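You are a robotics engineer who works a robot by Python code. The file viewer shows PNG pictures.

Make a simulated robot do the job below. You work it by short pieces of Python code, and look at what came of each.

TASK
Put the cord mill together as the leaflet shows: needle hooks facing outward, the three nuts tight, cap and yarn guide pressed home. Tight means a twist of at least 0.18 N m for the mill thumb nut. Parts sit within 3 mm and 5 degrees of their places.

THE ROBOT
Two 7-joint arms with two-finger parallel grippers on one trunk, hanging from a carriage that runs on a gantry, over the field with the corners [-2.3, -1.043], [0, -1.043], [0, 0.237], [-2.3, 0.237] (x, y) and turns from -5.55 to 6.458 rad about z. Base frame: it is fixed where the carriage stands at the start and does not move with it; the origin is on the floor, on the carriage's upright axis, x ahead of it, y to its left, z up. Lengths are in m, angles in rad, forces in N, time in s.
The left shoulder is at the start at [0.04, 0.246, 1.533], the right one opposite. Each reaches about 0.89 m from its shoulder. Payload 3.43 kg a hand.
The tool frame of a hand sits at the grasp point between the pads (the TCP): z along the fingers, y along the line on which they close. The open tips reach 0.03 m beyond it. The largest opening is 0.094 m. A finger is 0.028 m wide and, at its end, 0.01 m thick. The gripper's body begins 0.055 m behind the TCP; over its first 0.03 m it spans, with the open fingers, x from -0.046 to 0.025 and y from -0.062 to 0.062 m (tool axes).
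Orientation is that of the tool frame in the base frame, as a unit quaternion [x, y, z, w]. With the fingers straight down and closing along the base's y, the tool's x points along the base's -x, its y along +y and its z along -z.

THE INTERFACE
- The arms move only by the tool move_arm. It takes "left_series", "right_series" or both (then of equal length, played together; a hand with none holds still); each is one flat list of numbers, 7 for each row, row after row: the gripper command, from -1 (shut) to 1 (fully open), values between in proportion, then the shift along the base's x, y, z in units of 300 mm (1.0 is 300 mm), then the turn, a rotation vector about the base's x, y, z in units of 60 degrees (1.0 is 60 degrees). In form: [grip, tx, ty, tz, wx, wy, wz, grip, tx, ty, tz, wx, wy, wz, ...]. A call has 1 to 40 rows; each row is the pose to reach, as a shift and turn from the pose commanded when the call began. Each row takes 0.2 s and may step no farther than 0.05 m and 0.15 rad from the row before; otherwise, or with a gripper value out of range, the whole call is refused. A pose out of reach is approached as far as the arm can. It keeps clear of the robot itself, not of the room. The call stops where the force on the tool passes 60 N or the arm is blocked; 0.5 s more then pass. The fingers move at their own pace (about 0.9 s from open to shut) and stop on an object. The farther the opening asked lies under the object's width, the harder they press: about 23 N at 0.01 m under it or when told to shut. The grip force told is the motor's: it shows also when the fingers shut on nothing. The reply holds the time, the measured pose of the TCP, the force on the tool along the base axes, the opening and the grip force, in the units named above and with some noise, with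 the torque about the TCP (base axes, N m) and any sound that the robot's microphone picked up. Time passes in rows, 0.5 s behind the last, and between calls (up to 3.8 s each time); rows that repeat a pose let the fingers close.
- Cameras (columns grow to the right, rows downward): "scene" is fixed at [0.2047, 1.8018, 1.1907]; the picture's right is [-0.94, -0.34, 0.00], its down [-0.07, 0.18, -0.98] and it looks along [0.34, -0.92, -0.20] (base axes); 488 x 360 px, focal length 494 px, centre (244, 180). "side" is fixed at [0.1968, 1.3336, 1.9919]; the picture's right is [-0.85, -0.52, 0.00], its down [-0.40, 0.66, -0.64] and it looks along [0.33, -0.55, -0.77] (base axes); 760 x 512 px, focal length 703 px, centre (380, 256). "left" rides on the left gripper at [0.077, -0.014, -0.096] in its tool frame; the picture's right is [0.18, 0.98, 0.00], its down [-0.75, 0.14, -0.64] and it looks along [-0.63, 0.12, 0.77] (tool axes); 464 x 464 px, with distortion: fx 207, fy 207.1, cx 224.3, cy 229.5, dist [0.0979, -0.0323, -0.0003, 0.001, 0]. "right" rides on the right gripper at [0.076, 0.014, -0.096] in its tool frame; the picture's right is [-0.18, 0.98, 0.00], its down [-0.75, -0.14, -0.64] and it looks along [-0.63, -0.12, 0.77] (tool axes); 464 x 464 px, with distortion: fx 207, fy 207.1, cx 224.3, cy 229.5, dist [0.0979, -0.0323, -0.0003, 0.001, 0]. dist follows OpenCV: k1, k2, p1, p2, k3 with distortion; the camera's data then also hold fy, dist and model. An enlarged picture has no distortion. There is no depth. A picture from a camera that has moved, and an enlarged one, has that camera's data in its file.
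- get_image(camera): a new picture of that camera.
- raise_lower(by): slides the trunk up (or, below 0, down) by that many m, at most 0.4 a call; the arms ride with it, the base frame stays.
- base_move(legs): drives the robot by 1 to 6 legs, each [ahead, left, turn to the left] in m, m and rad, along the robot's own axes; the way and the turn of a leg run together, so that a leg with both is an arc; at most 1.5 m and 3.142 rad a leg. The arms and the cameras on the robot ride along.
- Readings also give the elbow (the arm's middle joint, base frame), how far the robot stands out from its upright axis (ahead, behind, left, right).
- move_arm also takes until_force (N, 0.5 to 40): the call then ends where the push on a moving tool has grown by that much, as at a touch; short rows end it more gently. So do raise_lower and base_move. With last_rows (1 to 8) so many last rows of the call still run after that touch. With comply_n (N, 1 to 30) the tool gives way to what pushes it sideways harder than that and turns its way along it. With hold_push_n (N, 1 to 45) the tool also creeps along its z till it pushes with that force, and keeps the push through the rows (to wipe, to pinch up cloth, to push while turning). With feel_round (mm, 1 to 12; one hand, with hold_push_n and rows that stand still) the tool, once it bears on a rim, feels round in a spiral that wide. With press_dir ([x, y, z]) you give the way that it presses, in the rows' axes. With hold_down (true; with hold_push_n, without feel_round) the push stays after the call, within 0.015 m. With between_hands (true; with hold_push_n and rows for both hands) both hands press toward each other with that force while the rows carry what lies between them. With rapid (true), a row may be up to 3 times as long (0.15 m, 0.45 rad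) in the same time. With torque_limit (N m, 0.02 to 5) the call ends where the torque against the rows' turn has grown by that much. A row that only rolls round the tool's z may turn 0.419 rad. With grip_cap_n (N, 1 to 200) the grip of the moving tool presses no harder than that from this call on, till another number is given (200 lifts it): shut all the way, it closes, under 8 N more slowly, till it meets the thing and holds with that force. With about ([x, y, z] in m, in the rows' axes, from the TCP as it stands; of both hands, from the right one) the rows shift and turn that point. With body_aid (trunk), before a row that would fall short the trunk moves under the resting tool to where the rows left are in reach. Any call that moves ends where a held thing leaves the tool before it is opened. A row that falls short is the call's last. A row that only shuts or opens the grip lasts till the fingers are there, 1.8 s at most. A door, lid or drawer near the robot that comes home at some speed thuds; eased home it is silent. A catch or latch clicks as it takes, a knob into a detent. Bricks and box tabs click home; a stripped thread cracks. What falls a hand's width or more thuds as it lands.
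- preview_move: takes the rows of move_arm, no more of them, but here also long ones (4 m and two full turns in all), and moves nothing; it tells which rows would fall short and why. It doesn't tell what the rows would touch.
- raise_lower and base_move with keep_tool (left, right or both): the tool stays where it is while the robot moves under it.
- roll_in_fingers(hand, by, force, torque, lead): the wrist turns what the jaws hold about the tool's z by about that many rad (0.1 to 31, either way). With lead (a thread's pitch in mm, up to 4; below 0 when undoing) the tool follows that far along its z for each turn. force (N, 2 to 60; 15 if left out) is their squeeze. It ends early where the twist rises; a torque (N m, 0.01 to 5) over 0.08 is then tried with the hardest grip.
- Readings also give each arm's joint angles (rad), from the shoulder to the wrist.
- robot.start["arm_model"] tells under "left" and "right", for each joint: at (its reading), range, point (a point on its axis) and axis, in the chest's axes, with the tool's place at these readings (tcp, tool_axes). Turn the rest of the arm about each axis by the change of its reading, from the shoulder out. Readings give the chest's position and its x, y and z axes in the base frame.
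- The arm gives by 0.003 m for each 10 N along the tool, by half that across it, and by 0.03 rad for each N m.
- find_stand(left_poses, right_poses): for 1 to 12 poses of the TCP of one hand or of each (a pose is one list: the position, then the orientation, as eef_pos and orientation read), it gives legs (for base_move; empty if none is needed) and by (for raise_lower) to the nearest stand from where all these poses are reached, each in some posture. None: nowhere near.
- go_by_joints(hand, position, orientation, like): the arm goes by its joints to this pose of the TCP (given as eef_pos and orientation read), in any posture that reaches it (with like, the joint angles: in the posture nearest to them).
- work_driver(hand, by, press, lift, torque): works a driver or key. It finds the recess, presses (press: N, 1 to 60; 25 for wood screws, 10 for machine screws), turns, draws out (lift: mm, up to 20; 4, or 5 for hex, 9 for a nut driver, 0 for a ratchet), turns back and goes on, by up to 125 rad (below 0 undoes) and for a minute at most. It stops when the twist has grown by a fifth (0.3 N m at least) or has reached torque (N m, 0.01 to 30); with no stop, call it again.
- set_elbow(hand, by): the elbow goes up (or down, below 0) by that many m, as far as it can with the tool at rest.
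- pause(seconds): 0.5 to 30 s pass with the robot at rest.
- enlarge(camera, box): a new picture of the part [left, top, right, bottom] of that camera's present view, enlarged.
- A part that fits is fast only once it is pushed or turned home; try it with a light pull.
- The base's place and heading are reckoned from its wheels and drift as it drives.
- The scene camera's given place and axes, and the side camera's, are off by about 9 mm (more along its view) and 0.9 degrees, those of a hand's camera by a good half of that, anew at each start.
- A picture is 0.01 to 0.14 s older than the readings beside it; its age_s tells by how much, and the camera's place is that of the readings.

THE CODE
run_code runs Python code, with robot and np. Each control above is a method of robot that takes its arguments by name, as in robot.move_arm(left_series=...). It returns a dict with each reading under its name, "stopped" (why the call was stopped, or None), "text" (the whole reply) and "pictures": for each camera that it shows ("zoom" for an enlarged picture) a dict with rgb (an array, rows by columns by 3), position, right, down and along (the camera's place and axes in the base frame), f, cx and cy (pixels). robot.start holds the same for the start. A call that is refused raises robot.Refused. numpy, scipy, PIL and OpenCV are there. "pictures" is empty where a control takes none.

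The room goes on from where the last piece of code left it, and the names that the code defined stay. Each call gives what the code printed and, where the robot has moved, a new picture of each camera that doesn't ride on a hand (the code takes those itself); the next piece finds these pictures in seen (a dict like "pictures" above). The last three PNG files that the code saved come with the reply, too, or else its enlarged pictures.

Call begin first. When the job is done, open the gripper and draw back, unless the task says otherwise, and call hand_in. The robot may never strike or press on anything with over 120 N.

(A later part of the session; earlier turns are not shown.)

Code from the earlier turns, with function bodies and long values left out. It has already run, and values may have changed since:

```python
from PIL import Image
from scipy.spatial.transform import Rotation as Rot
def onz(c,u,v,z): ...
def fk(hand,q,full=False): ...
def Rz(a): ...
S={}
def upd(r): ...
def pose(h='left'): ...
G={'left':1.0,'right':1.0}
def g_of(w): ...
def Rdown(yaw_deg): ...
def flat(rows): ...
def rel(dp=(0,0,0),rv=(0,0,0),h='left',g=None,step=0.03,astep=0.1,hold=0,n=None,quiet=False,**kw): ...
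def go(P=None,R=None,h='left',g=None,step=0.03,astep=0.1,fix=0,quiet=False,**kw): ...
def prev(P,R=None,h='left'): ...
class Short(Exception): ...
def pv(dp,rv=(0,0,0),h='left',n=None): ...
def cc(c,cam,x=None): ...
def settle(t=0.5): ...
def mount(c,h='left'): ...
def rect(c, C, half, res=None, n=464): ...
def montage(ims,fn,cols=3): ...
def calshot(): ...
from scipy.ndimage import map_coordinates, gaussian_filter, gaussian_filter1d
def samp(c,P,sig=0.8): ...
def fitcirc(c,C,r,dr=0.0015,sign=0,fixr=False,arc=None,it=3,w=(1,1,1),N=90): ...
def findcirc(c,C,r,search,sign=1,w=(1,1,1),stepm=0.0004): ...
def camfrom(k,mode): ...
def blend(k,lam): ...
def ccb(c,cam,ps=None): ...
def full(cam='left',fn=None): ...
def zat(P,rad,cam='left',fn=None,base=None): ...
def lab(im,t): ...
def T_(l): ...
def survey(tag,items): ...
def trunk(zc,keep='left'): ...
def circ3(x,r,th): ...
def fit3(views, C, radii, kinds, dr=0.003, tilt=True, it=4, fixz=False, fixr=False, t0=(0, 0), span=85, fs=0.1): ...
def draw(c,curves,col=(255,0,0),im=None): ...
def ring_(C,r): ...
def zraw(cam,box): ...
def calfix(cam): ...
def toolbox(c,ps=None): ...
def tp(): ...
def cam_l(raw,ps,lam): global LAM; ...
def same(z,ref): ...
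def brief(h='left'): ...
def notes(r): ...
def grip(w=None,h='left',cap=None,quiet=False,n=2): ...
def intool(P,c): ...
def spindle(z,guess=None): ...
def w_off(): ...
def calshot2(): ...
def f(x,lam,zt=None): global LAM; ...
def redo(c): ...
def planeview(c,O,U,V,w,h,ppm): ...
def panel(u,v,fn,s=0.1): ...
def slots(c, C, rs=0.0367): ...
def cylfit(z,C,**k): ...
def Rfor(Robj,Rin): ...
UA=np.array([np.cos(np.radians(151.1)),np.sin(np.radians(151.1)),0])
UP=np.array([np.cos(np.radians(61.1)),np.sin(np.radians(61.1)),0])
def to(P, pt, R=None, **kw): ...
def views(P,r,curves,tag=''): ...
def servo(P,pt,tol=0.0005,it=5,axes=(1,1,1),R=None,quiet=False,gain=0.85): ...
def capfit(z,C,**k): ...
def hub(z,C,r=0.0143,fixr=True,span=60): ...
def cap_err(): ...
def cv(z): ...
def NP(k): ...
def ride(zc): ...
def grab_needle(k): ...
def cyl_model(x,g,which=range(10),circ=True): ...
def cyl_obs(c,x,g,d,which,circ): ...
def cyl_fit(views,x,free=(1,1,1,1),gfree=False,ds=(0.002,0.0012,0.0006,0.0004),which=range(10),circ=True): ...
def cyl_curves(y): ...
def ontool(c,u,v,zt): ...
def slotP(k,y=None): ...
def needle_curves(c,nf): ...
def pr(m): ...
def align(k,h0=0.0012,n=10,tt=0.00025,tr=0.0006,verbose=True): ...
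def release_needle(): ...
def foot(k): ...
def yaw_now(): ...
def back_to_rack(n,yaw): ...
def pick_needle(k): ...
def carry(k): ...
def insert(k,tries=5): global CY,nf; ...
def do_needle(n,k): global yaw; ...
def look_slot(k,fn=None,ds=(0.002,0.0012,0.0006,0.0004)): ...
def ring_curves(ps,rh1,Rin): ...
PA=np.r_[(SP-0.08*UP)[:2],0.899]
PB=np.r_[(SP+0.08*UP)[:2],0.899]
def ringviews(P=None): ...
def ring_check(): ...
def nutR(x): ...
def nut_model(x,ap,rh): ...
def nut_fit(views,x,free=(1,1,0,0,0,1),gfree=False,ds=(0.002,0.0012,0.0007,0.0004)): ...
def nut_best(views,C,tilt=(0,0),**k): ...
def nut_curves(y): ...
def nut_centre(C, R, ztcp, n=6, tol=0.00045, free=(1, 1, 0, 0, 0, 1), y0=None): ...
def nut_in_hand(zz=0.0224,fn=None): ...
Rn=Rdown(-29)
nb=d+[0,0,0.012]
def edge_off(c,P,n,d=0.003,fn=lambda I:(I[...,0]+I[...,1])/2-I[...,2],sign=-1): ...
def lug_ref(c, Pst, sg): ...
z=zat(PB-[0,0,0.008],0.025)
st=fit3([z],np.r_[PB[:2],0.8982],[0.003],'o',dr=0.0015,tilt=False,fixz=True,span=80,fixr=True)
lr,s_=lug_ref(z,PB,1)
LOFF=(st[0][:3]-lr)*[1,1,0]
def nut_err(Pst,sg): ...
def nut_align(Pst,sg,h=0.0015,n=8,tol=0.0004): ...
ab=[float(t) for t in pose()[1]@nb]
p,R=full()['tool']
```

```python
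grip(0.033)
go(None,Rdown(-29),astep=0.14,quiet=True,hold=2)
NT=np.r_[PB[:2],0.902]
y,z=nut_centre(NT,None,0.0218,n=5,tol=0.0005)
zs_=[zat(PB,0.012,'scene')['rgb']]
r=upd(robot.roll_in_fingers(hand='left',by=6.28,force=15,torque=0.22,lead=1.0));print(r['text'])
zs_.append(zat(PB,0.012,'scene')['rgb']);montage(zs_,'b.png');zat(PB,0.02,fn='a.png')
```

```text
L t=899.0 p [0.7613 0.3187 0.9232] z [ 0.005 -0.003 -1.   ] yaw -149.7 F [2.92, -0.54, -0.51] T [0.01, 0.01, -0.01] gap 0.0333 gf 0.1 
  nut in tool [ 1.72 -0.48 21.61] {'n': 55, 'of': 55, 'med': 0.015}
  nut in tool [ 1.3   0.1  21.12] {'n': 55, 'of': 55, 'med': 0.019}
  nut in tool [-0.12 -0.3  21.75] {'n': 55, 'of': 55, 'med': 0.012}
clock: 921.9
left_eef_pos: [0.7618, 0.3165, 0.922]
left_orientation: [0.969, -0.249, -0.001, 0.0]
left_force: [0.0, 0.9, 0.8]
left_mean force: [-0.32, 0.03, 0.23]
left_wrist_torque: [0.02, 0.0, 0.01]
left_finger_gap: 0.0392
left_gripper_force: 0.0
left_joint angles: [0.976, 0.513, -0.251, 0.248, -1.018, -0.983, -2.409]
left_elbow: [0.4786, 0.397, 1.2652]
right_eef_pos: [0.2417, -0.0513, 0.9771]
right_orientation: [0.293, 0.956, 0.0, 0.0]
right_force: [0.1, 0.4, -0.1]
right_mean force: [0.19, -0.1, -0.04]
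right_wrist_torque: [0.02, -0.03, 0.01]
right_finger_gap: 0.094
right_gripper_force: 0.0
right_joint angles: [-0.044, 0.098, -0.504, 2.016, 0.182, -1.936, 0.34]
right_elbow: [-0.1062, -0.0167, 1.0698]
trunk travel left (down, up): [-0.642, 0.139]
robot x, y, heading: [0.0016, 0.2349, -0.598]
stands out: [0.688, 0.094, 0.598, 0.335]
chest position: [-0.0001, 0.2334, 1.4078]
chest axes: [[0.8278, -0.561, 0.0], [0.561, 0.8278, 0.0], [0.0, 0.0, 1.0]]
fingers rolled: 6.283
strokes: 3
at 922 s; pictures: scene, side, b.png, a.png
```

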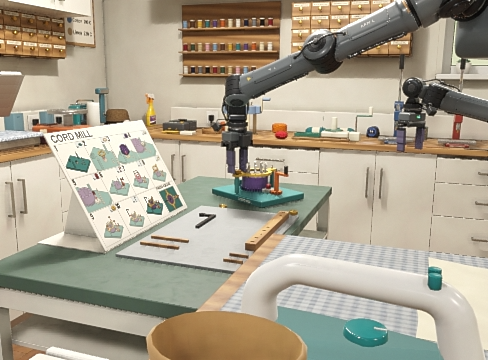

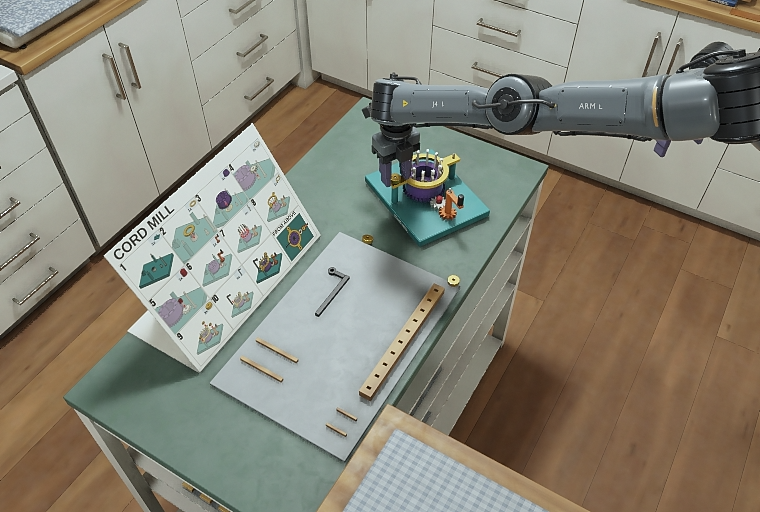

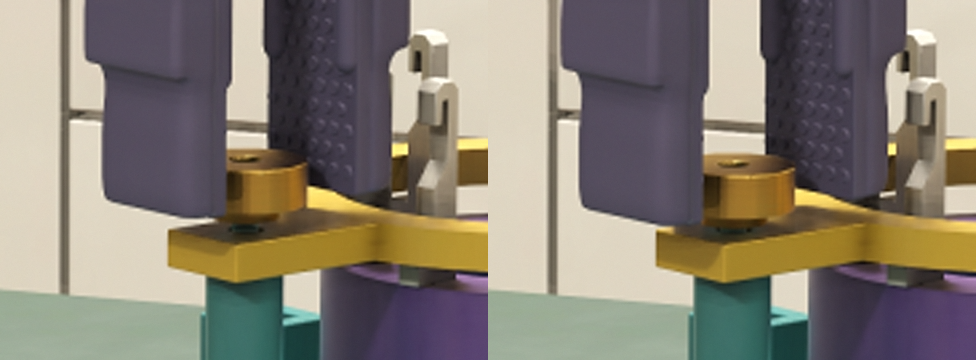

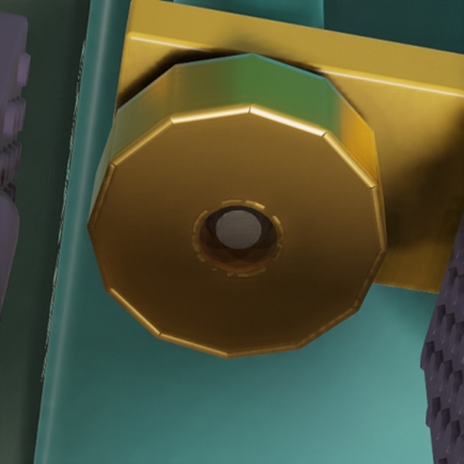

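```python
def roll(by,torque=0.25,force=15):
    r=upd(robot.roll_in_fingers(hand='left',by=by,force=force,torque=torque,lead=1.0));G['left']=g_of(S['left_finger_gap']);notes(r);brief();print(r['stopped'],S['left_joint angles']);return r
trunk(1.38)
go(None,Rdown(-120),astep=0.14,quiet=True);go(None,Rdown(-29),astep=0.14,quiet=True,hold=2)
y,z=nut_centre(np.r_[PB[:2],0.9007],None,0.0218,n=5,tol=0.0005)
r=roll(22.0)
zs_.append(zat(PB,0.012,'scene')['rgb']);montage(zs_,'b.png');zat(PB,0.02,fn='a.png')
```

```text
nut in tool [-0.5   0.41 22.07] {'n': 55, 'of': 55, 'med': 0.017}
  nut in tool [-0.36  0.27 22.05] {'n': 55, 'of': 55, 'med': 0.017}
   >> fingers rolled: 12.409
   >> strokes: 6
   >> stopped: the twist at the wrist rose to the torque asked for
L t=977.5 p [0.7624 0.317  0.9212] z [-0.007  0.006 -1.   ] yaw 151.5 F [0.12, 0.06, -0.02] T [-0.04, 0.01, -0.03] gap 0.0396 gf 0.2 STOP
the twist at the wrist rose to the torque asked for [1.077, 0.531, -0.478, 0.194, -1.166, -0.834, -2.229]
at 978 s; pictures: scene, side, b.png, a.png
```

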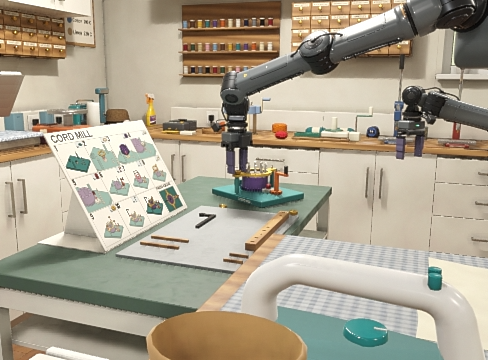

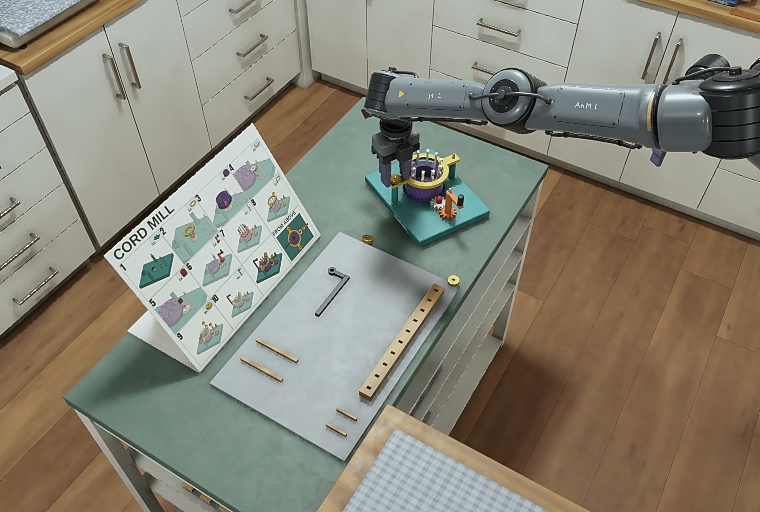

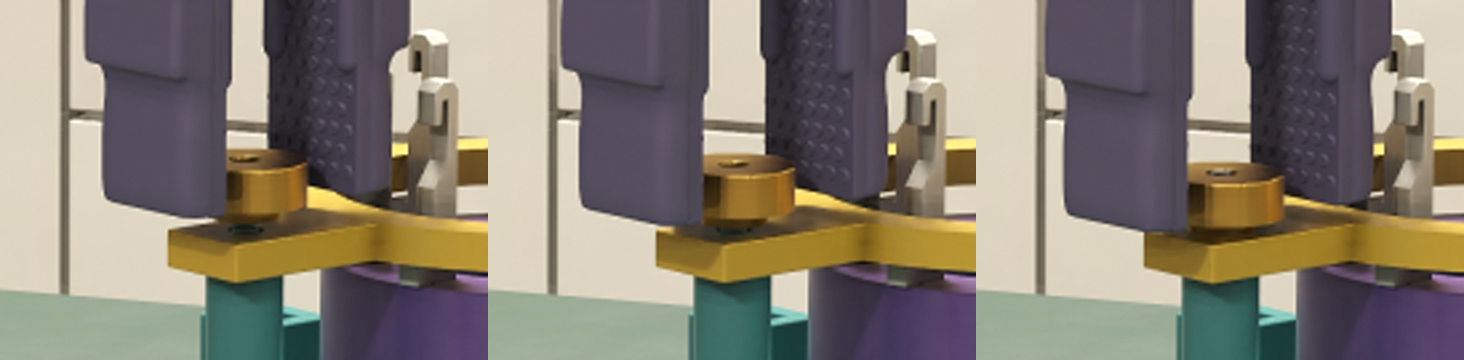

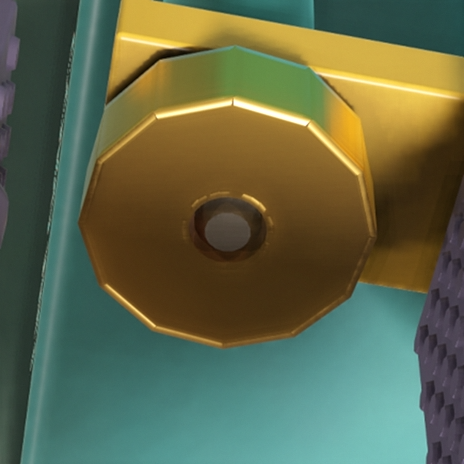

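```python
def nut_phase(C):
    z=zat(C,0.022);y,inf=nut_best([z],C);return np.degrees(y[5])%30,inf
def tq(n=5):
    v=[]
    for i in range(n):
        settle(0.5);v.append(S['left_wrist_torque'][2])
    return np.mean(v)
def check_nut(C,target=0.24,yaw0=-29):
    y,z=nut_centre(C,None,0.0215,n=5,tol=0.0005);ph0=np.degrees(y[5])%30
    t0=tq(4);grip(0.029,quiet=True);grip(0.010,cap=200)
    for i in range(25):
        rel([0,0,0],[0,0,-0.012],hold=1,quiet=True);T=S['left_wrist_torque'][2]-t0
        if T>target-0.06:
            T=tq(4)-t0
        print('   step',i,'yaw %.1f'%yaw_now(),'Tz %.3f'%T,S['left_force'],'nut %.1f'%nut_phase(C)[0])
        if T>target: break
    rel([0,0,0],[0,0,0.008],quiet=True);grip(0.034,quiet=True);settle();print('phase before %.1f after %.1f'%(ph0,nut_phase(C)[0]))
go(None,Rdown(-120),astep=0.14,quiet=True);go(None,Rdown(-29),astep=0.14,quiet=True,hold=2);grip(0.034,quiet=True)
check_nut(np.r_[PB[:2],0.8985]);zat(PB,0.02,fn='a.png')
```

```text
nut in tool [ 0.74  0.37 23.46] {'n': 55, 'of': 55, 'med': 0.026}
  nut in tool [ 0.08  0.65 23.33] {'n': 47, 'of': 55, 'med': 0.042}
  nut in tool [ 1.49  0.3  20.92] {'n': 55, 'of': 55, 'med': 0.004}
  nut in tool [-1.24 -0.17 21.74] {'n': 55, 'of': 55, 'med': 0.038}
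  nut in tool [-0.37 -0.71 21.06] {'n': 55, 'of': 55, 'med': 0.019}
L t=991.1 p [0.762  0.3176 0.9202] z [ 0.002 -0.    -1.   ] yaw -28.7 F [0.45, 0.13, 0.01] T [0.02, -0.01, 0.01] gap 0.0232 gf 22.7 
   step 0 yaw -29.5 Tz 0.083 [0.2, 0.3, 0.3] nut 23.4
   step 1 yaw -29.8 Tz 0.125 [-0.4, 0.5, 0.9] nut 23.1
   step 2 yaw -30.5 Tz 0.175 [-5.1, 1.3, 5.0] nut 22.6
   step 3 yaw -31.4 Tz 0.093 [-3.3, 1.4, 2.0] nut 22.3
   step 4 yaw -32.4 Tz 0.085 [-2.4, -0.8, 1.8] nut 21.5
   step 5 yaw -32.5 Tz 0.145 [-0.3, -1.2, 0.8] nut 21.5
   step 6 yaw -33.2 Tz 0.175 [0.6, -0.7, 0.9] nut 20.8
   step 7 yaw -34.1 Tz 0.087 [0.5, -0.2, -0.4] nut 19.6
   step 8 yaw -34.9 Tz 0.085 [-0.1, -0.1, -0.2] nut 18.9
   step 9 yaw -35.3 Tz 0.155 [-1.8, -0.2, 2.2] nut 18.9
   step 10 yaw -36.1 Tz 0.135 [-0.5, -1.3, 0.2] nut 17.8
   step 11 yaw -37.0 Tz 0.090 [0.2, -0.7, 0.5] nut 16.9
   step 12 yaw -38.1 Tz 0.075 [-1.1, 0.0, 0.4] nut 16.1
   step 13 yaw -38.1 Tz 0.155 [0.0, 0.3, -0.5] nut 15.9
   step 14 yaw -38.6 Tz 0.145 [-0.6, 0.8, 0.1] nut 15.4
   step 15 yaw -39.6 Tz 0.098 [-0.1, 0.6, 0.9] nut 14.2
   step 16 yaw -40.3 Tz 0.115 [3.7, 0.4, -4.0] nut 13.5
   step 17 yaw -41.3 Tz 0.098 [3.6, 0.1, -2.2] nut 12.5
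   step 18 yaw -41.2 Tz 0.125 [0.3, -0.5, -1.9] nut 12.7
   step 19 yaw -42.5 Tz 0.083 [1.9, -0.5, -4.0] nut 11.4
   step 20 yaw -43.3 Tz 0.080 [3.9, -0.3, -4.1] nut 10.7
   step 21 yaw -43.7 Tz 0.155 [-1.6, -1.2, 0.4] nut 10.2
   step 22 yaw -44.6 Tz 0.095 [1.1, 0.8, -0.2] nut 9.9
   step 23 yaw -45.4 Tz 0.128 [1.5, 0.6, 0.0] nut 8.6
   step 24 yaw -45.5 Tz 0.145 [3.5, 0.2, 0.3] nut 8.8
phase before 24.0 after 8.4
at 1033 s; pictures: scene, side, a.png
```

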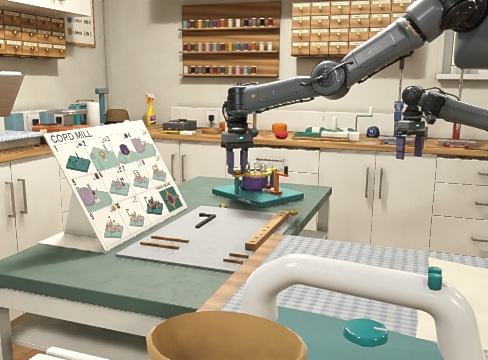

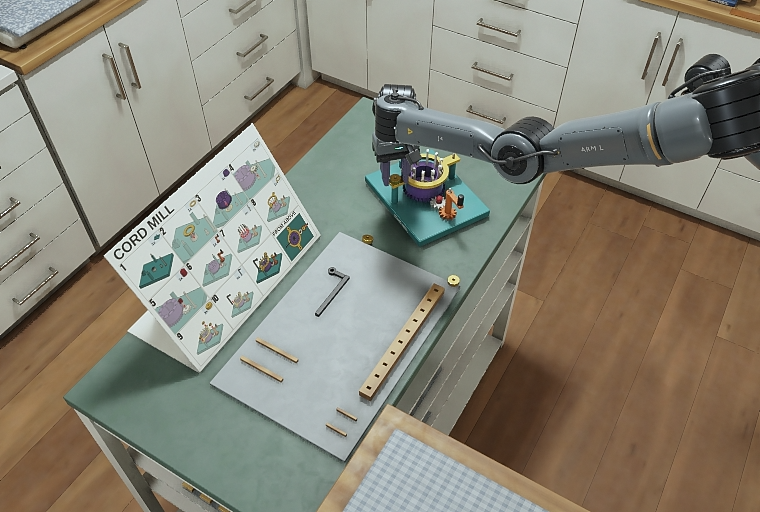

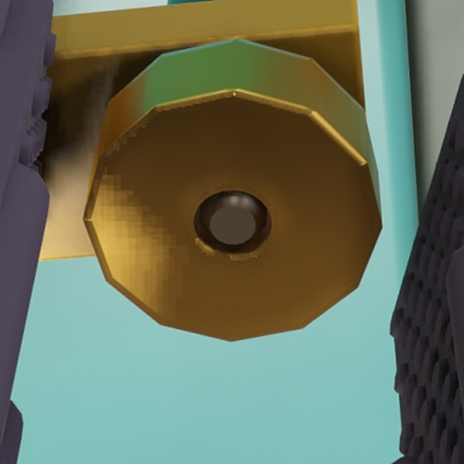

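```python
C=np.r_[PB[:2],0.8985]
def twist(C,lim,ang=0.3,astep=0.015):
    ph0=nut_phase(C)[0];y0=yaw_now()
    r=rel([0,0,0],[0,0,-ang],astep=astep,torque_limit=lim,quiet=True);T=S['left_wrist_torque'][2]
    print('  limit %.2f: hand turned %.1f nut turned %.1f, Tz %.2f then %.3f'%(lim,y0-yaw_now(),(ph0-nut_phase(C)[0]+3)%30-3,T,tq(3)),S['left_force'],bool(r['stopped']));return r
y,z=nut_centre(C,None,0.0215,n=4,tol=0.0005);grip(0.029,quiet=True);grip(0.010,cap=200)
for lim in(0.16,0.20,0.24):
    r=twist(C,lim,0.2);rel([0,0,0],[0,0,0.012],quiet=True,hold=1);print('    relaxed',tq(2))
grip(0.034)
```

```text
nut in tool [ 0.16 -0.09 20.54] {'n': 51, 'of': 52, 'med': 0.025}
L t=1035.5 p [0.7627 0.3168 0.9194] z [ 0.004  0.005 -1.   ] yaw -45.6 F [0.16, -0.12, 0.23] T [0.01, -0.04, 0.05] gap 0.0232 gf 22.5 
   >> stopped in row 2 (left hand): the torque grew by the amount asked; the commanded pose is now the measured one
  limit 0.16: hand turned 0.3 nut turned 0.4, Tz -0.04 then -0.033 [-0.3, 0.8, 0.0] True
    relaxed -0.04
   >> stopped in row 3 (left hand): the torque grew by the amount asked; the commanded pose is now the measured one
  limit 0.20: hand turned 0.3 nut turned 0.7, Tz -0.06 then -0.043 [0.1, -0.3, -0.2] True
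    relaxed -0.015
   >> stopped in row 3 (left hand): the torque grew by the amount asked; the commanded pose is now the measured one
  limit 0.24: hand turned 0.4 nut turned -0.0, Tz -0.03 then -0.037 [-0.3, -0.8, -0.1] True
    relaxed -0.05
L t=1048.2 p [0.7627 0.3168 0.9194] z [ 0.001  0.002 -1.   ] yaw -44.8 F [0.09, -0.19, 0.27] T [-0.05, -0.04, 0.05] gap 0.0346 gf 0.0
at 1048 s; pictures: scene, side, 2100_zoom.png, 2108_zoom.png, 2111_zoom.png
```

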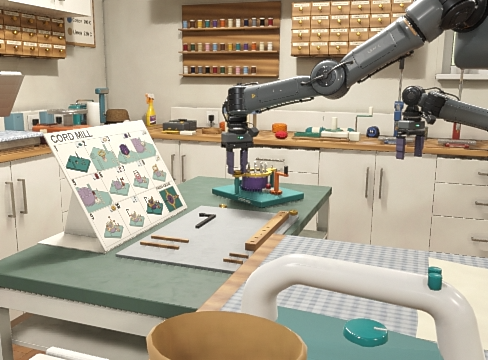

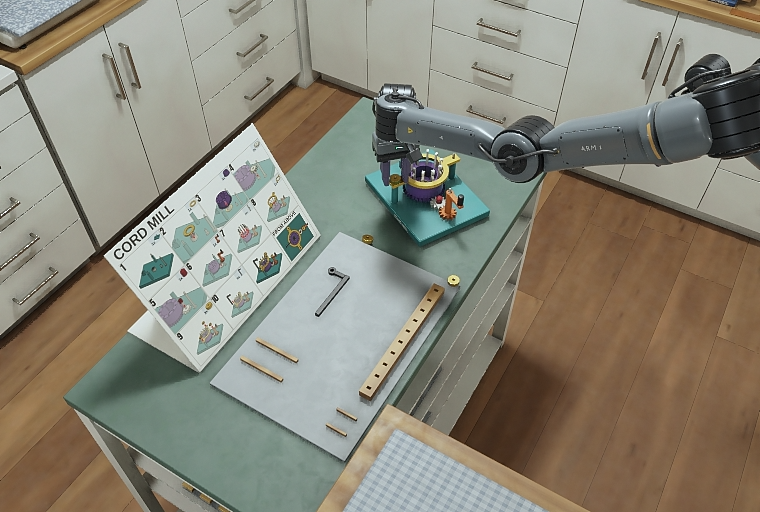

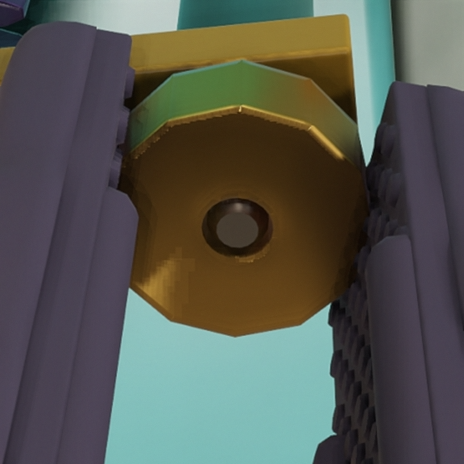

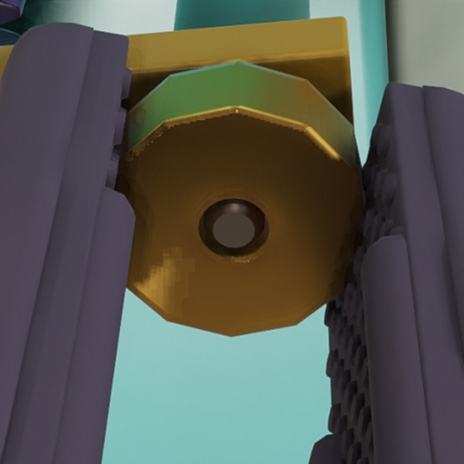

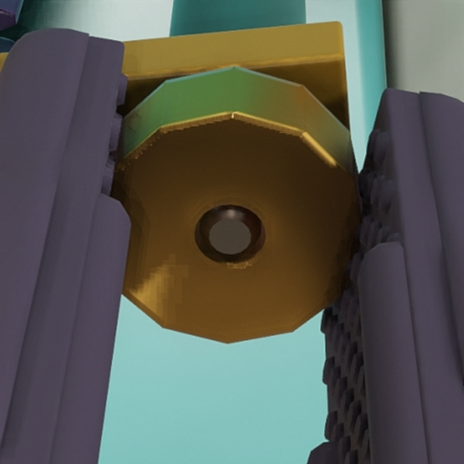

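```python
grip(0.029,quiet=True);grip(0.010,cap=200)
r=twist(C,0.30,0.25)
grip(0.034);rel([0,0,0.05],step=0.01,until_force=4);zat(PB,0.015,'scene','b.png')
```

```text
L t=1050.2 p [0.7628 0.3168 0.9194] z [ 0.001  0.002 -1.   ] yaw -44.8 F [-0.02, 0.09, 0.19] T [-0.01, 0.01, 0.01] gap 0.0233 gf 22.4 
   >> stopped in row 4 (left hand): the torque grew by the amount asked; the commanded pose is now the measured one
  limit 0.30: hand turned 0.8 nut turned 0.7, Tz -0.08 then -0.023 [0.7, 0.5, 0.5] True
L t=1053.8 p [0.7628 0.3167 0.9194] z [ 0.001  0.002 -1.   ] yaw -45.5 F [0.11, -0.17, 0.25] T [-0.02, -0.01, 0.0] gap 0.0344 gf 0.1 
L t=1056.3 p [0.7613 0.3158 0.9691] z [ 0.003  0.003 -1.   ] yaw -45.5 F [-0.3, -0.5, 0.3] T [-0.02, -0.02, 0.01] gap 0.0344 gf 0.0
at 1056 s; pictures: scene, side, b.png
```

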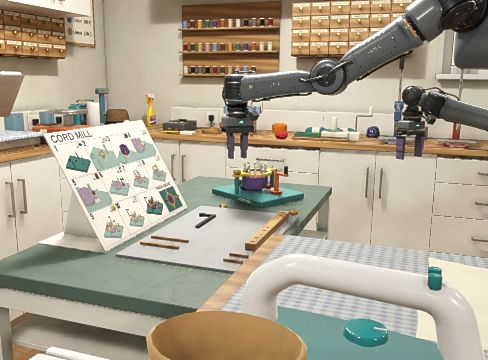

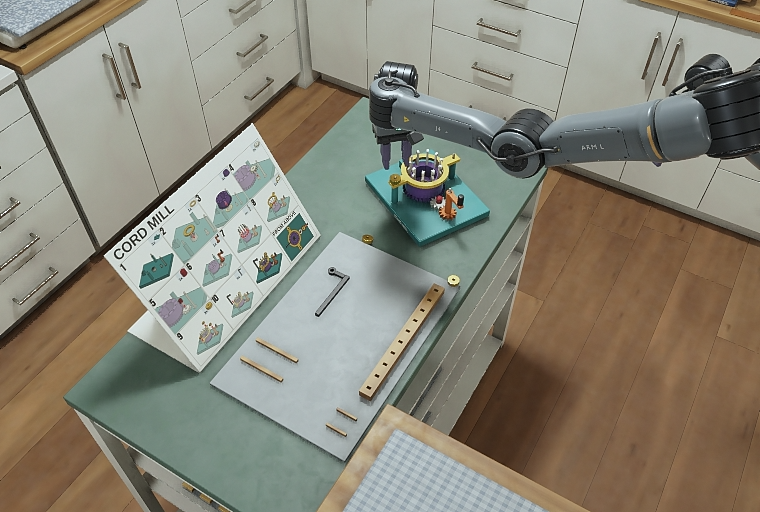

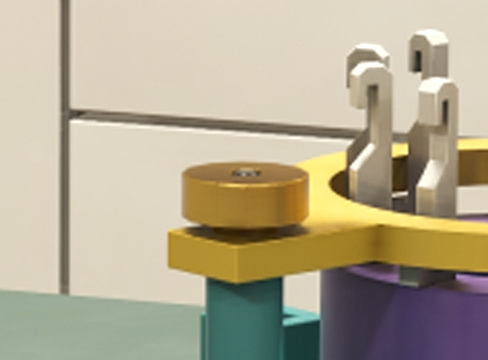

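```python
zD=zat([0.54,0.45,0.815],0.03,'side');ND=onz(zD,391,266,0.820);print(ND)
ride(1.395);go([0.68,0.42,0.985],Rdown(-90),quiet=True)
trunk(1.46);go([ND[0],ND[1],0.93],Rdown(-90),quiet=True);ride(1.41);settle()
z=zat(ND,0.025);y,inf=nut_best([z],ND);print(y,np.degrees(y[5]),inf)
y2,inf=nut_fit([z],y,free=(1,1,0,1,1,1));print(y2,inf)
Image.fromarray(draw(z,nut_curves(y))).save('a.png');zat(ND,0.02,'scene','b.png')
```

```text
[0.5371 0.4538 0.82  ]
[ 0.537   0.4532  0.82    0.      0.     -0.1127  0.0124  0.0041] -6.457498316735493 {'n': 43, 'of': 52, 'med': 0.023}
[ 0.5371  0.4534  0.82   -0.02    0.0238 -0.1257  0.0124  0.0039] {'n': 45, 'of': 52, 'med': 0.027}
at 1067 s; pictures: scene, side, a.png, b.png
```

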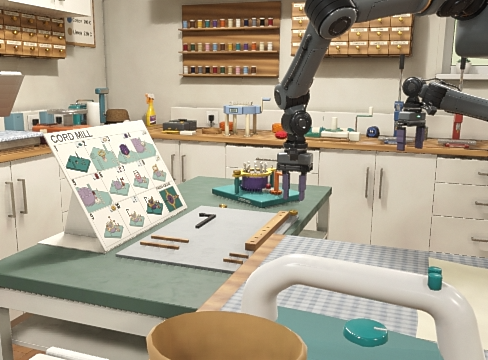

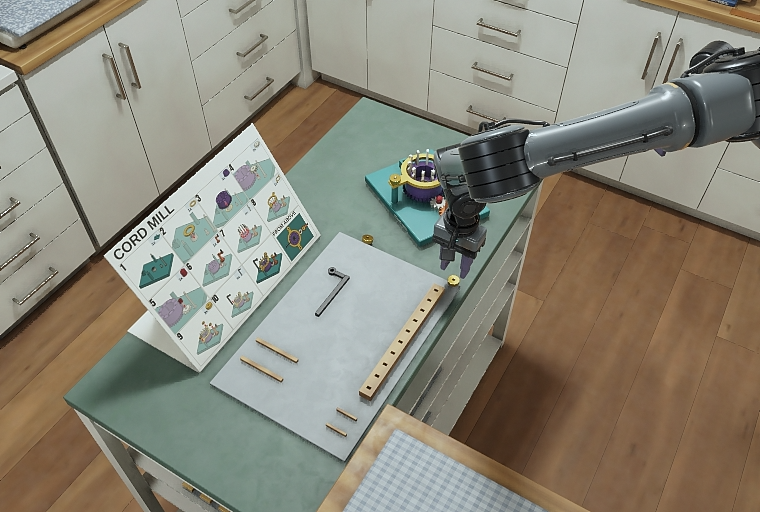

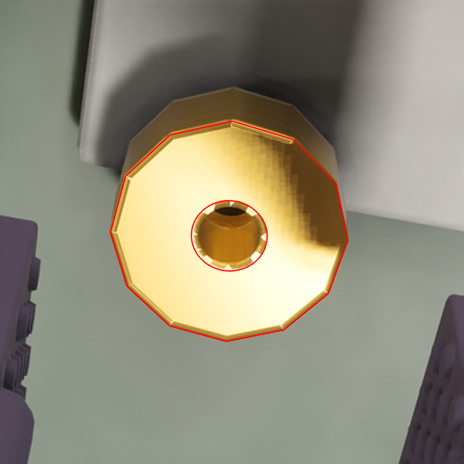

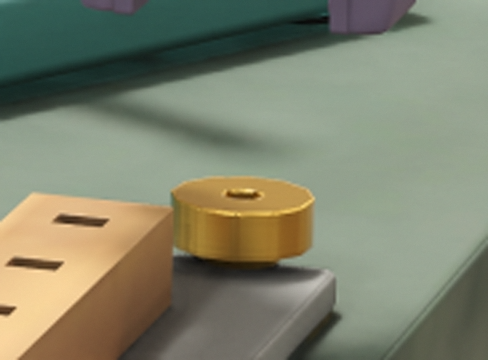

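```python
print(S['left_joint angles'],S['left_elbow'])
ND=y[:3].copy()
r=upd(robot.set_elbow(hand='left',by=-0.3));print(r['text'])
```

```text
[0.925, 1.332, -1.686, 1.682, -0.841, -0.22, 0.874] [0.4236, 0.6342, 1.3408]
clock: 1069.7
left_eef_pos: [0.5363, 0.4551, 0.8854]
left_orientation: [0.707, 0.707, 0.0, 0.001]
left_force: [-0.1, -0.2, 0.4]
left_wrist_torque: [0.0, -0.03, 0.01]
left_finger_gap: 0.0344
left_gripper_force: 0.1
left_joint angles: [-0.155, 0.801, 0.108, 1.562, -1.456, -0.756, 0.436]
left_elbow: [0.3019, 0.6238, 1.1756]
left hand out of reach, approached as far as the arm can: row 1
right_eef_pos: [0.2412, -0.0495, 0.9793]
right_orientation: [0.293, 0.956, 0.0, 0.0]
right_force: [-0.2, 0.8, 0.6]
right_wrist_torque: [0.0, 0.02, -0.01]
right_finger_gap: 0.094
right_gripper_force: 0.1
right_joint angles: [-0.044, 0.098, -0.504, 2.014, 0.18, -1.934, 0.34]
right_elbow: [-0.1064, -0.0138, 1.073]
trunk travel left (down, up): [-0.644, 0.137]
robot x, y, heading: [0.0016, 0.2349, -0.598]
stands out: [0.409, 0.094, 0.599, 0.334]
chest position: [-0.001, 0.2339, 1.4123]
chest axes: [[0.8278, -0.561, 0.0001], [0.561, 0.8278, 0.0001], [-0.0001, -0.0001, 1.0]]
at 1070 s; pictures: scene, side
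```

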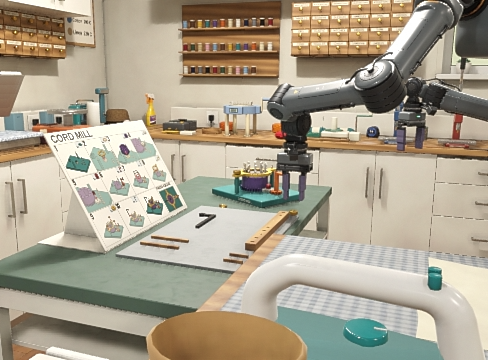

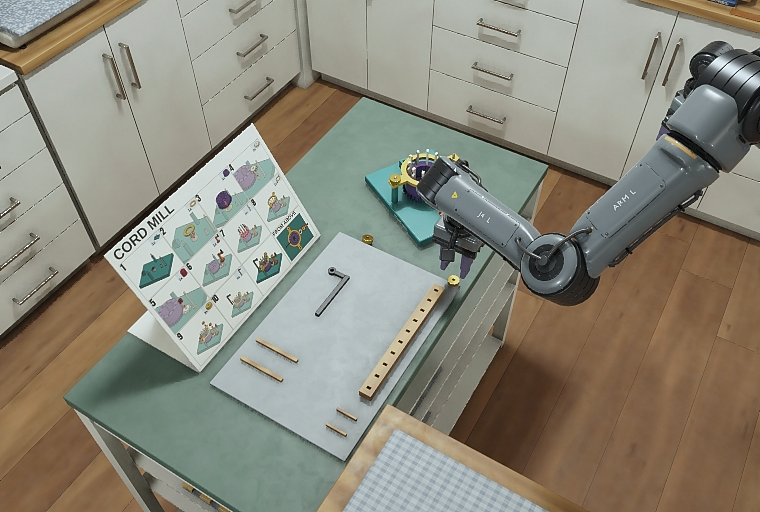

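```python
r=upd(robot.raise_lower(by=0.13));notes(r)
go([0.55,0.60,1.03],None,quiet=True);brief();print(S['left_joint angles'])
q=Rot.from_matrix(Rdown(-60)).as_quat()
r=upd(robot.go_by_joints(hand='left',position=[0.55,0.60,1.03],orientation=[float(t) for t in q],like=[0.0,0.2,0.9,1.55,-0.1,-1.65,-1.4]));notes(r);brief();print(S['left_joint angles'],S['left_elbow'])
```

```text
L t=1073.3 p [0.5505 0.6011 1.0304] z [ 0.    -0.003 -1.   ] yaw -90.0 F [0.4, 0.3, -0.7] T [0.02, -0.04, 0.01] gap 0.0344 gf 0.0 
[-0.56, 1.145, 0.223, 1.47, -1.155, -0.316, 0.26]
L t=1076.3 p [0.5496 0.5994 1.0312] z [ 0.    -0.007 -1.   ] yaw -60.0 F [-0.5, -0.1, 0.0] T [-0.03, 0.0, 0.01] gap 0.0344 gf 0.1 
[0.051, 0.068, 1.07, 1.611, -0.061, -1.696, -1.463] [0.2286, 0.439, 1.2062]
at 1076 s; pictures: scene, side
```

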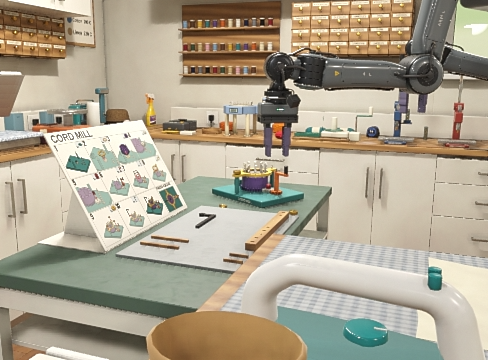

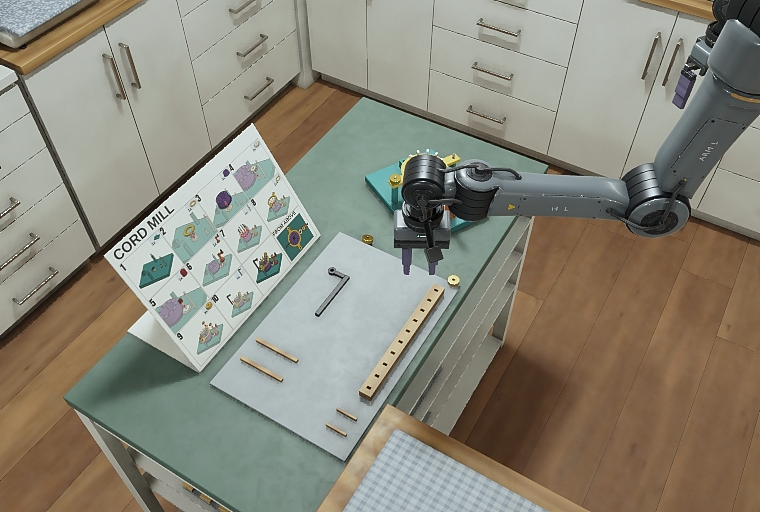

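```python
def take_nut(C,R,y0=None,free=(1,1,0,0,0,1)):
    y,z=nut_centre(C,R,0.0224,n=7,tol=0.0005,y0=y0,free=free)
    grip(0.029,quiet=True);grip(0.010,cap=200)
    rel([0,0,0.02],step=0.004,hold=2,quiet=True)
go([ND[0],ND[1],0.99],Rdown(-89.8),quiet=True);ride(S['chest position'][2]-0.11)
go([ND[0],ND[1],0.858],Rdown(-89.8),hold=2,step=0.01)
take_nut(ND,None);d=nut_in_hand(fn='a.png')
ride(S['chest position'][2]+0.10);go(pose()[0]+[0,0,0.015],None,quiet=True);brief()
go([0.66,0.36,0.98],Rdown(-60),quiet=True)
go([PA[0],PA[1],0.98],Rdown(-29),quiet=True);ride(1.49);trunk(1.44)
d=nut_in_hand();nb=d+[0,0,0.012]
servo(PA+[0,0,0.03],nb,R=Rdown(-29),it=2,gain=0.45);print(S['left_joint angles'],S['chest position'])
z=zat(PA-[0,0,0.008],0.025)
st=fit3([z],np.r_[PA[:2],0.8982],[0.003],'o',dr=0.002,tilt=False,fixz=True,span=80,fixr=True);print(st)
Image.fromarray(draw(z,[ring_(st[0],0.003)])).save('b.png')
```

```text
L t=1081.0 p [0.5353 0.4527 0.8579] z [ 0.001  0.007 -1.   ] yaw -89.8 F [-0.49, -0.17, -0.04] T [0.01, 0.0, 0.01] gap 0.0344 gf 0.1 
  nut in tool [ 1.04  2.06 37.61] {'n': 44, 'of': 52, 'med': 0.018}
  nut in tool [ 0.7  -1.   22.87] {'n': 40, 'of': 53, 'med': 0.029}
  nut in tool [ 0.   -0.68 22.39] {'n': 43, 'of': 51, 'med': 0.021}
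  nut in tool [-0.02 -0.38 22.37] {'n': 46, 'of': 52, 'med': 0.03}
L t=1085.8 p [0.5374 0.454  0.8422] z [ 0.004  0.007 -1.   ] yaw -89.8 F [0.07, -0.02, 0.07] T [0.03, -0.01, 0.02] gap 0.0247 gf 22.7 
in hand [ 0.01 -0.21 22.41] phase 22.6 {'n': 38, 'of': 44, 'med': 0.023} gap 0.0247
L t=1089.9 p [0.5371 0.454  0.9783] z [-0.     0.003 -1.   ] yaw -89.8 F [-0.3, 0.6, -0.5] T [0.01, 0.02, -0.02] gap 0.0247 gf 23.8 
in hand [-0.09 -0.21 22.4 ] phase 22.9 {'n': 47, 'of': 47, 'med': 0.026} gap 0.0247
servo 2 [-0.9  1.3 -0.3] [ 1.  -2.1  3. ]
[0.6, 0.052, 0.058, 0.983, 0.602, -1.59, -0.592] [-0.0001, 0.2341, 1.4409]
(array([0.6857, 0.1766, 0.8982, 0.    , 0.    , 0.003 ]), 0.021, 1.0)
at 1098 s; pictures: scene, side, a.png, b.png
```

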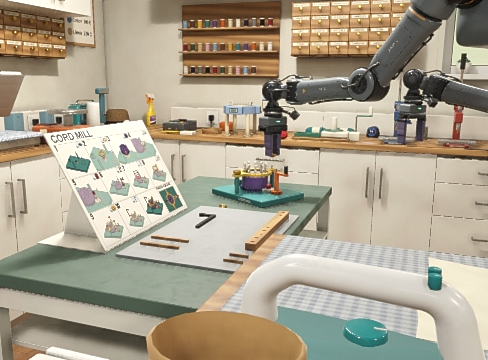

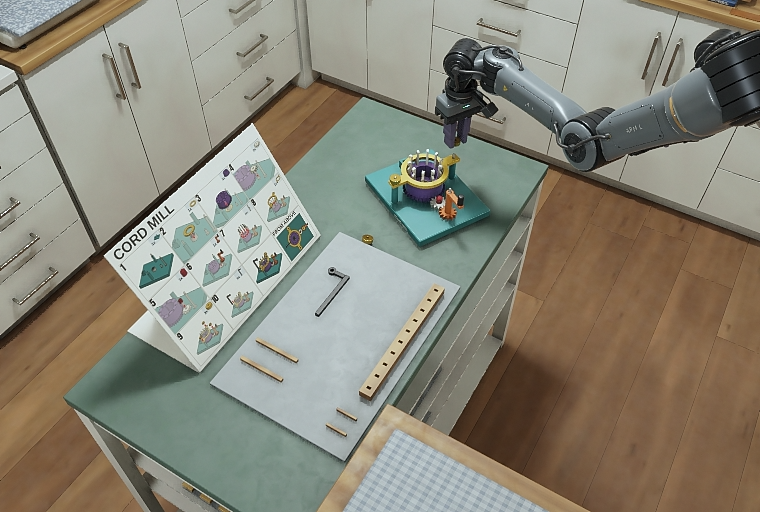

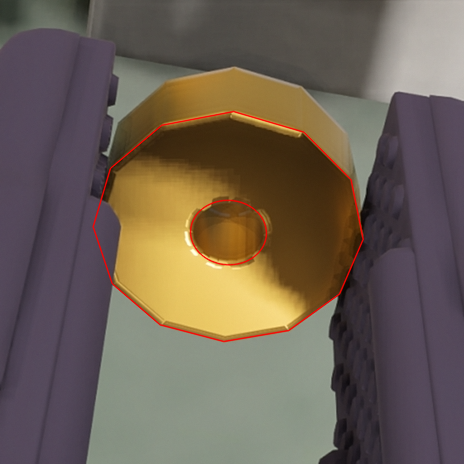

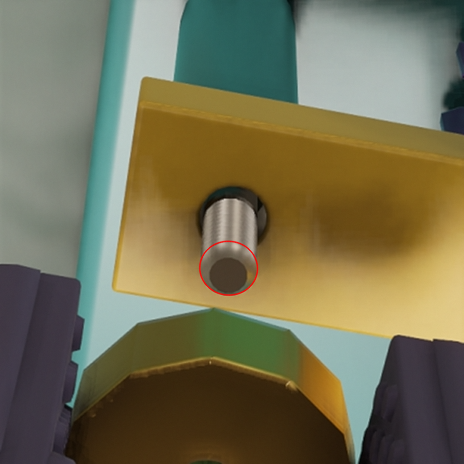

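```python
lr,s_=lug_ref(z,PA,-1);LOFF=(st[0][:3]-lr)*[1,1,0];print(LOFF*1e3,s_)
servo(PA+[0,0,0.003],nb,R=Rdown(-29),it=1);trunk(1.40)
def set_nut(Pst,errf,depth=0.0075):
    for t in range(4):
        for i in range(8):
            e=errf()
            if np.linalg.norm(e[:2])<0.0004 and 0.0006<-e[2]<0.0026: break
            rel([e[0]*0.4,e[1]*0.4,(e[2]+0.0015)*0.5],hold=1,quiet=True)
        r=rel([0,0,-0.013],step=0.0008,until_force=3);e=errf()
        if e[2]>0.002: break
        rel([0,0,0.0025],hold=1,quiet=True)
    else: raise Exception('nut not on')
    if e[2]<depth: r=rel([0,0,-0.006],step=0.0008,until_force=3);e=errf()
    return e
e=set_nut(PA,lambda:nut_err(PA,-1));zat(PA,0.015,'scene','b.png');nut_in_hand(fn='a.png')
```

```text
[-0.2604 -0.1607  0.    ] (2.3570226039551544e-05, 2.291287847477926e-05)
servo 1 [ 0.6 -2.3 -0.6] [ 0.9 -1.9  2.4]
  stud-nut [ 1.97 -2.   -3.76] by reading [ 1.02 -2.6 ] [0.02 0.02]
  stud-nut [ 1.29 -1.44 -2.72] by reading [ 1.57 -0.72] [0.02 0.  ]
  stud-nut [ 0.89 -0.57 -2.4 ] by reading [0.27 0.48] [0.02 0.02]
  stud-nut [-0.65 -0.31 -0.95] by reading [-1.09 -0.39] [0.04 0.  ]
  stud-nut [-0.13 -0.21 -2.01] by reading [-1.21 -1.02] [0.02 0.  ]
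   >> stopped in row 6 (left hand): the force on the tool changed by as much as was asked
L t=1104.1 p [0.6854 0.1779 0.931 ] z [-0.005 -0.003 -1.   ] yaw -29.2 F [-2.0, -0.1, -0.9] T [-0.02, 0.07, -0.02] gap 0.0247 gf 22.8 STOP
  stud-nut [ 0.04 -0.02  2.26] by reading [-0.59 -0.11] [0.02 0.  ]
   >> stopped in row 7 (left hand): the force on the tool changed by as much as was asked
L t=1106.0 p [0.6848 0.1772 0.9253] z [-0.002 -0.001 -1.   ] yaw -29.2 F [0.4, -0.4, -0.7] T [-0.02, 0.03, 0.04] gap 0.0248 gf 22.6 STOP
  stud-nut [ 0.59 -0.2   7.34] by reading [-0.48 -0.28] [0.03 0.  ]
in hand [ 0.35 -0.25 22.4 ] phase 21.5 {'n': 46, 'of': 47, 'med': 0.016} gap 0.0248
at 1106 s; pictures: scene, side, b.png, a.png
```

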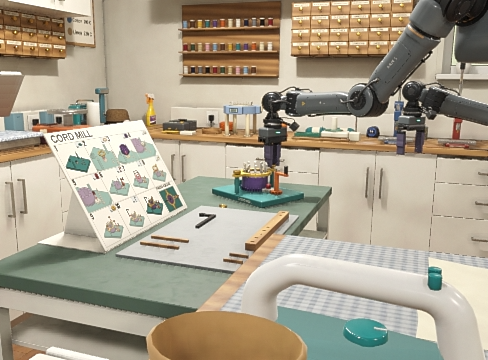

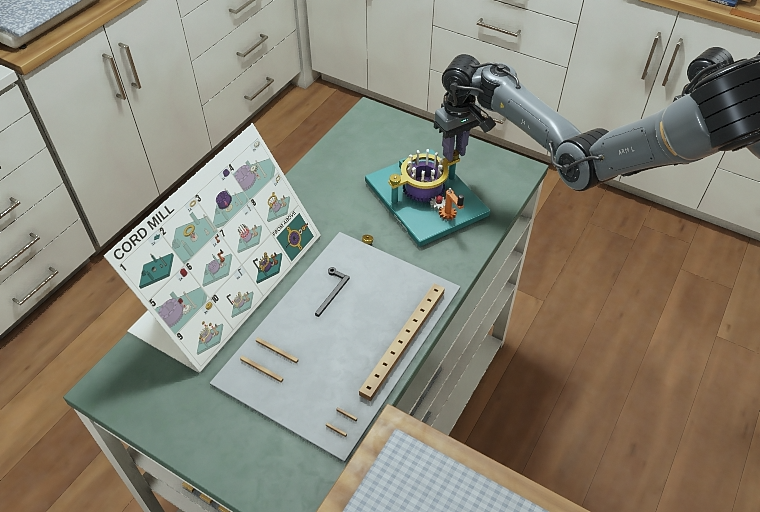

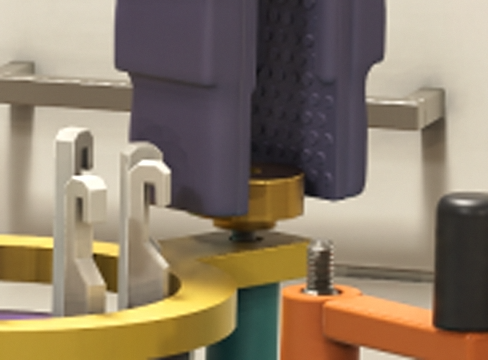

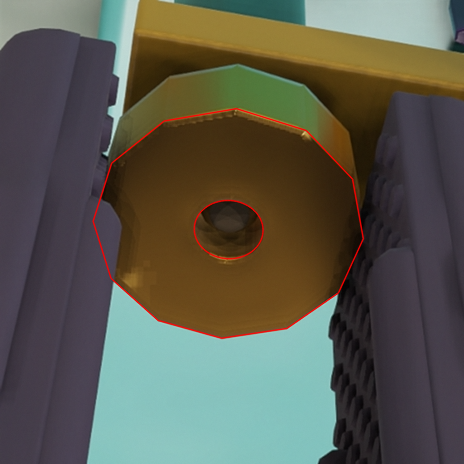

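```python
for i in range(4):
    rel([0,0,-0.0006],hold=3)
    if S['left_mean force'][2]>1.8: break
nut_err(PA,-1)
ab=[float(t) for t in pose()[1]@nb]
r=rel([0,0,-0.0004],[0,0,-1.6],astep=0.12,about=ab,torque_limit=0.15,hold=2)
grip(0.033,quiet=True)
go(None,Rdown(-29),astep=0.14,quiet=True,hold=2);zs_=[zat(PA,0.012,'scene')['rgb']]
go(None,Rdown(31),astep=0.14,quiet=True,hold=2)
y,z=nut_centre(np.r_[PA[:2],0.9018],None,0.0218,n=6,tol=0.0005)
r=roll(26.0)
zs_.append(zat(PA,0.012,'scene')['rgb']);montage(zs_,'b.png');zat(PA,0.02,fn='a.png')
```

```text
L t=1106.8 p [0.6848 0.1772 0.9253] z [-0.002 -0.001 -1.   ] yaw -29.2 F [0.1, 0.37, 0.3] T [-0.02, 0.04, -0.02] gap 0.0248 gf 22.8 
L t=1107.7 p [0.6848 0.1772 0.9253] z [-0.002 -0.001 -1.   ] yaw -29.2 F [0.36, -0.01, -0.22] T [-0.01, 0.0, 0.0] gap 0.0248 gf 23.5 
L t=1108.6 p [0.6848 0.1772 0.9253] z [-0.002 -0.001 -1.   ] yaw -29.2 F [-1.17, 1.02, 2.72] T [0.0, 0.08, -0.01] gap 0.0248 gf 22.6 
  stud-nut [ 0.59 -0.2   7.34] by reading [-0.48 -0.28] [0.02 0.02]
L t=1111.9 p [0.6847 0.1782 0.9257] z [ 0.002  0.001 -1.   ] yaw -120.7 F [-0.47, 2.34, 2.92] T [0.03, 0.0, 0.03] gap 0.0247 gf 23.0 
  nut in tool [ 0.07  0.2  21.48] {'n': 36, 'of': 36, 'med': 0.013}
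   >> fingers rolled: 17.104
   >> strokes: 7
   >> stopped: it turns too hard, or the strokes slip, at about 0.18 N m
L t=1177.6 p [0.6854 0.1764 0.9201] z [-0.004  0.004 -1.   ] yaw 90.2 F [-0.66, 0.36, -0.72] T [-0.03, 0.0, -0.03] gap 0.0366 gf 0.1 STOP
it turns too hard, or the strokes slip, at about 0.18 N m [1.11, 0.45, -1.206, 0.606, -1.307, -0.353, -2.508]
at 1178 s; pictures: scene, side, b.png, a.png
```

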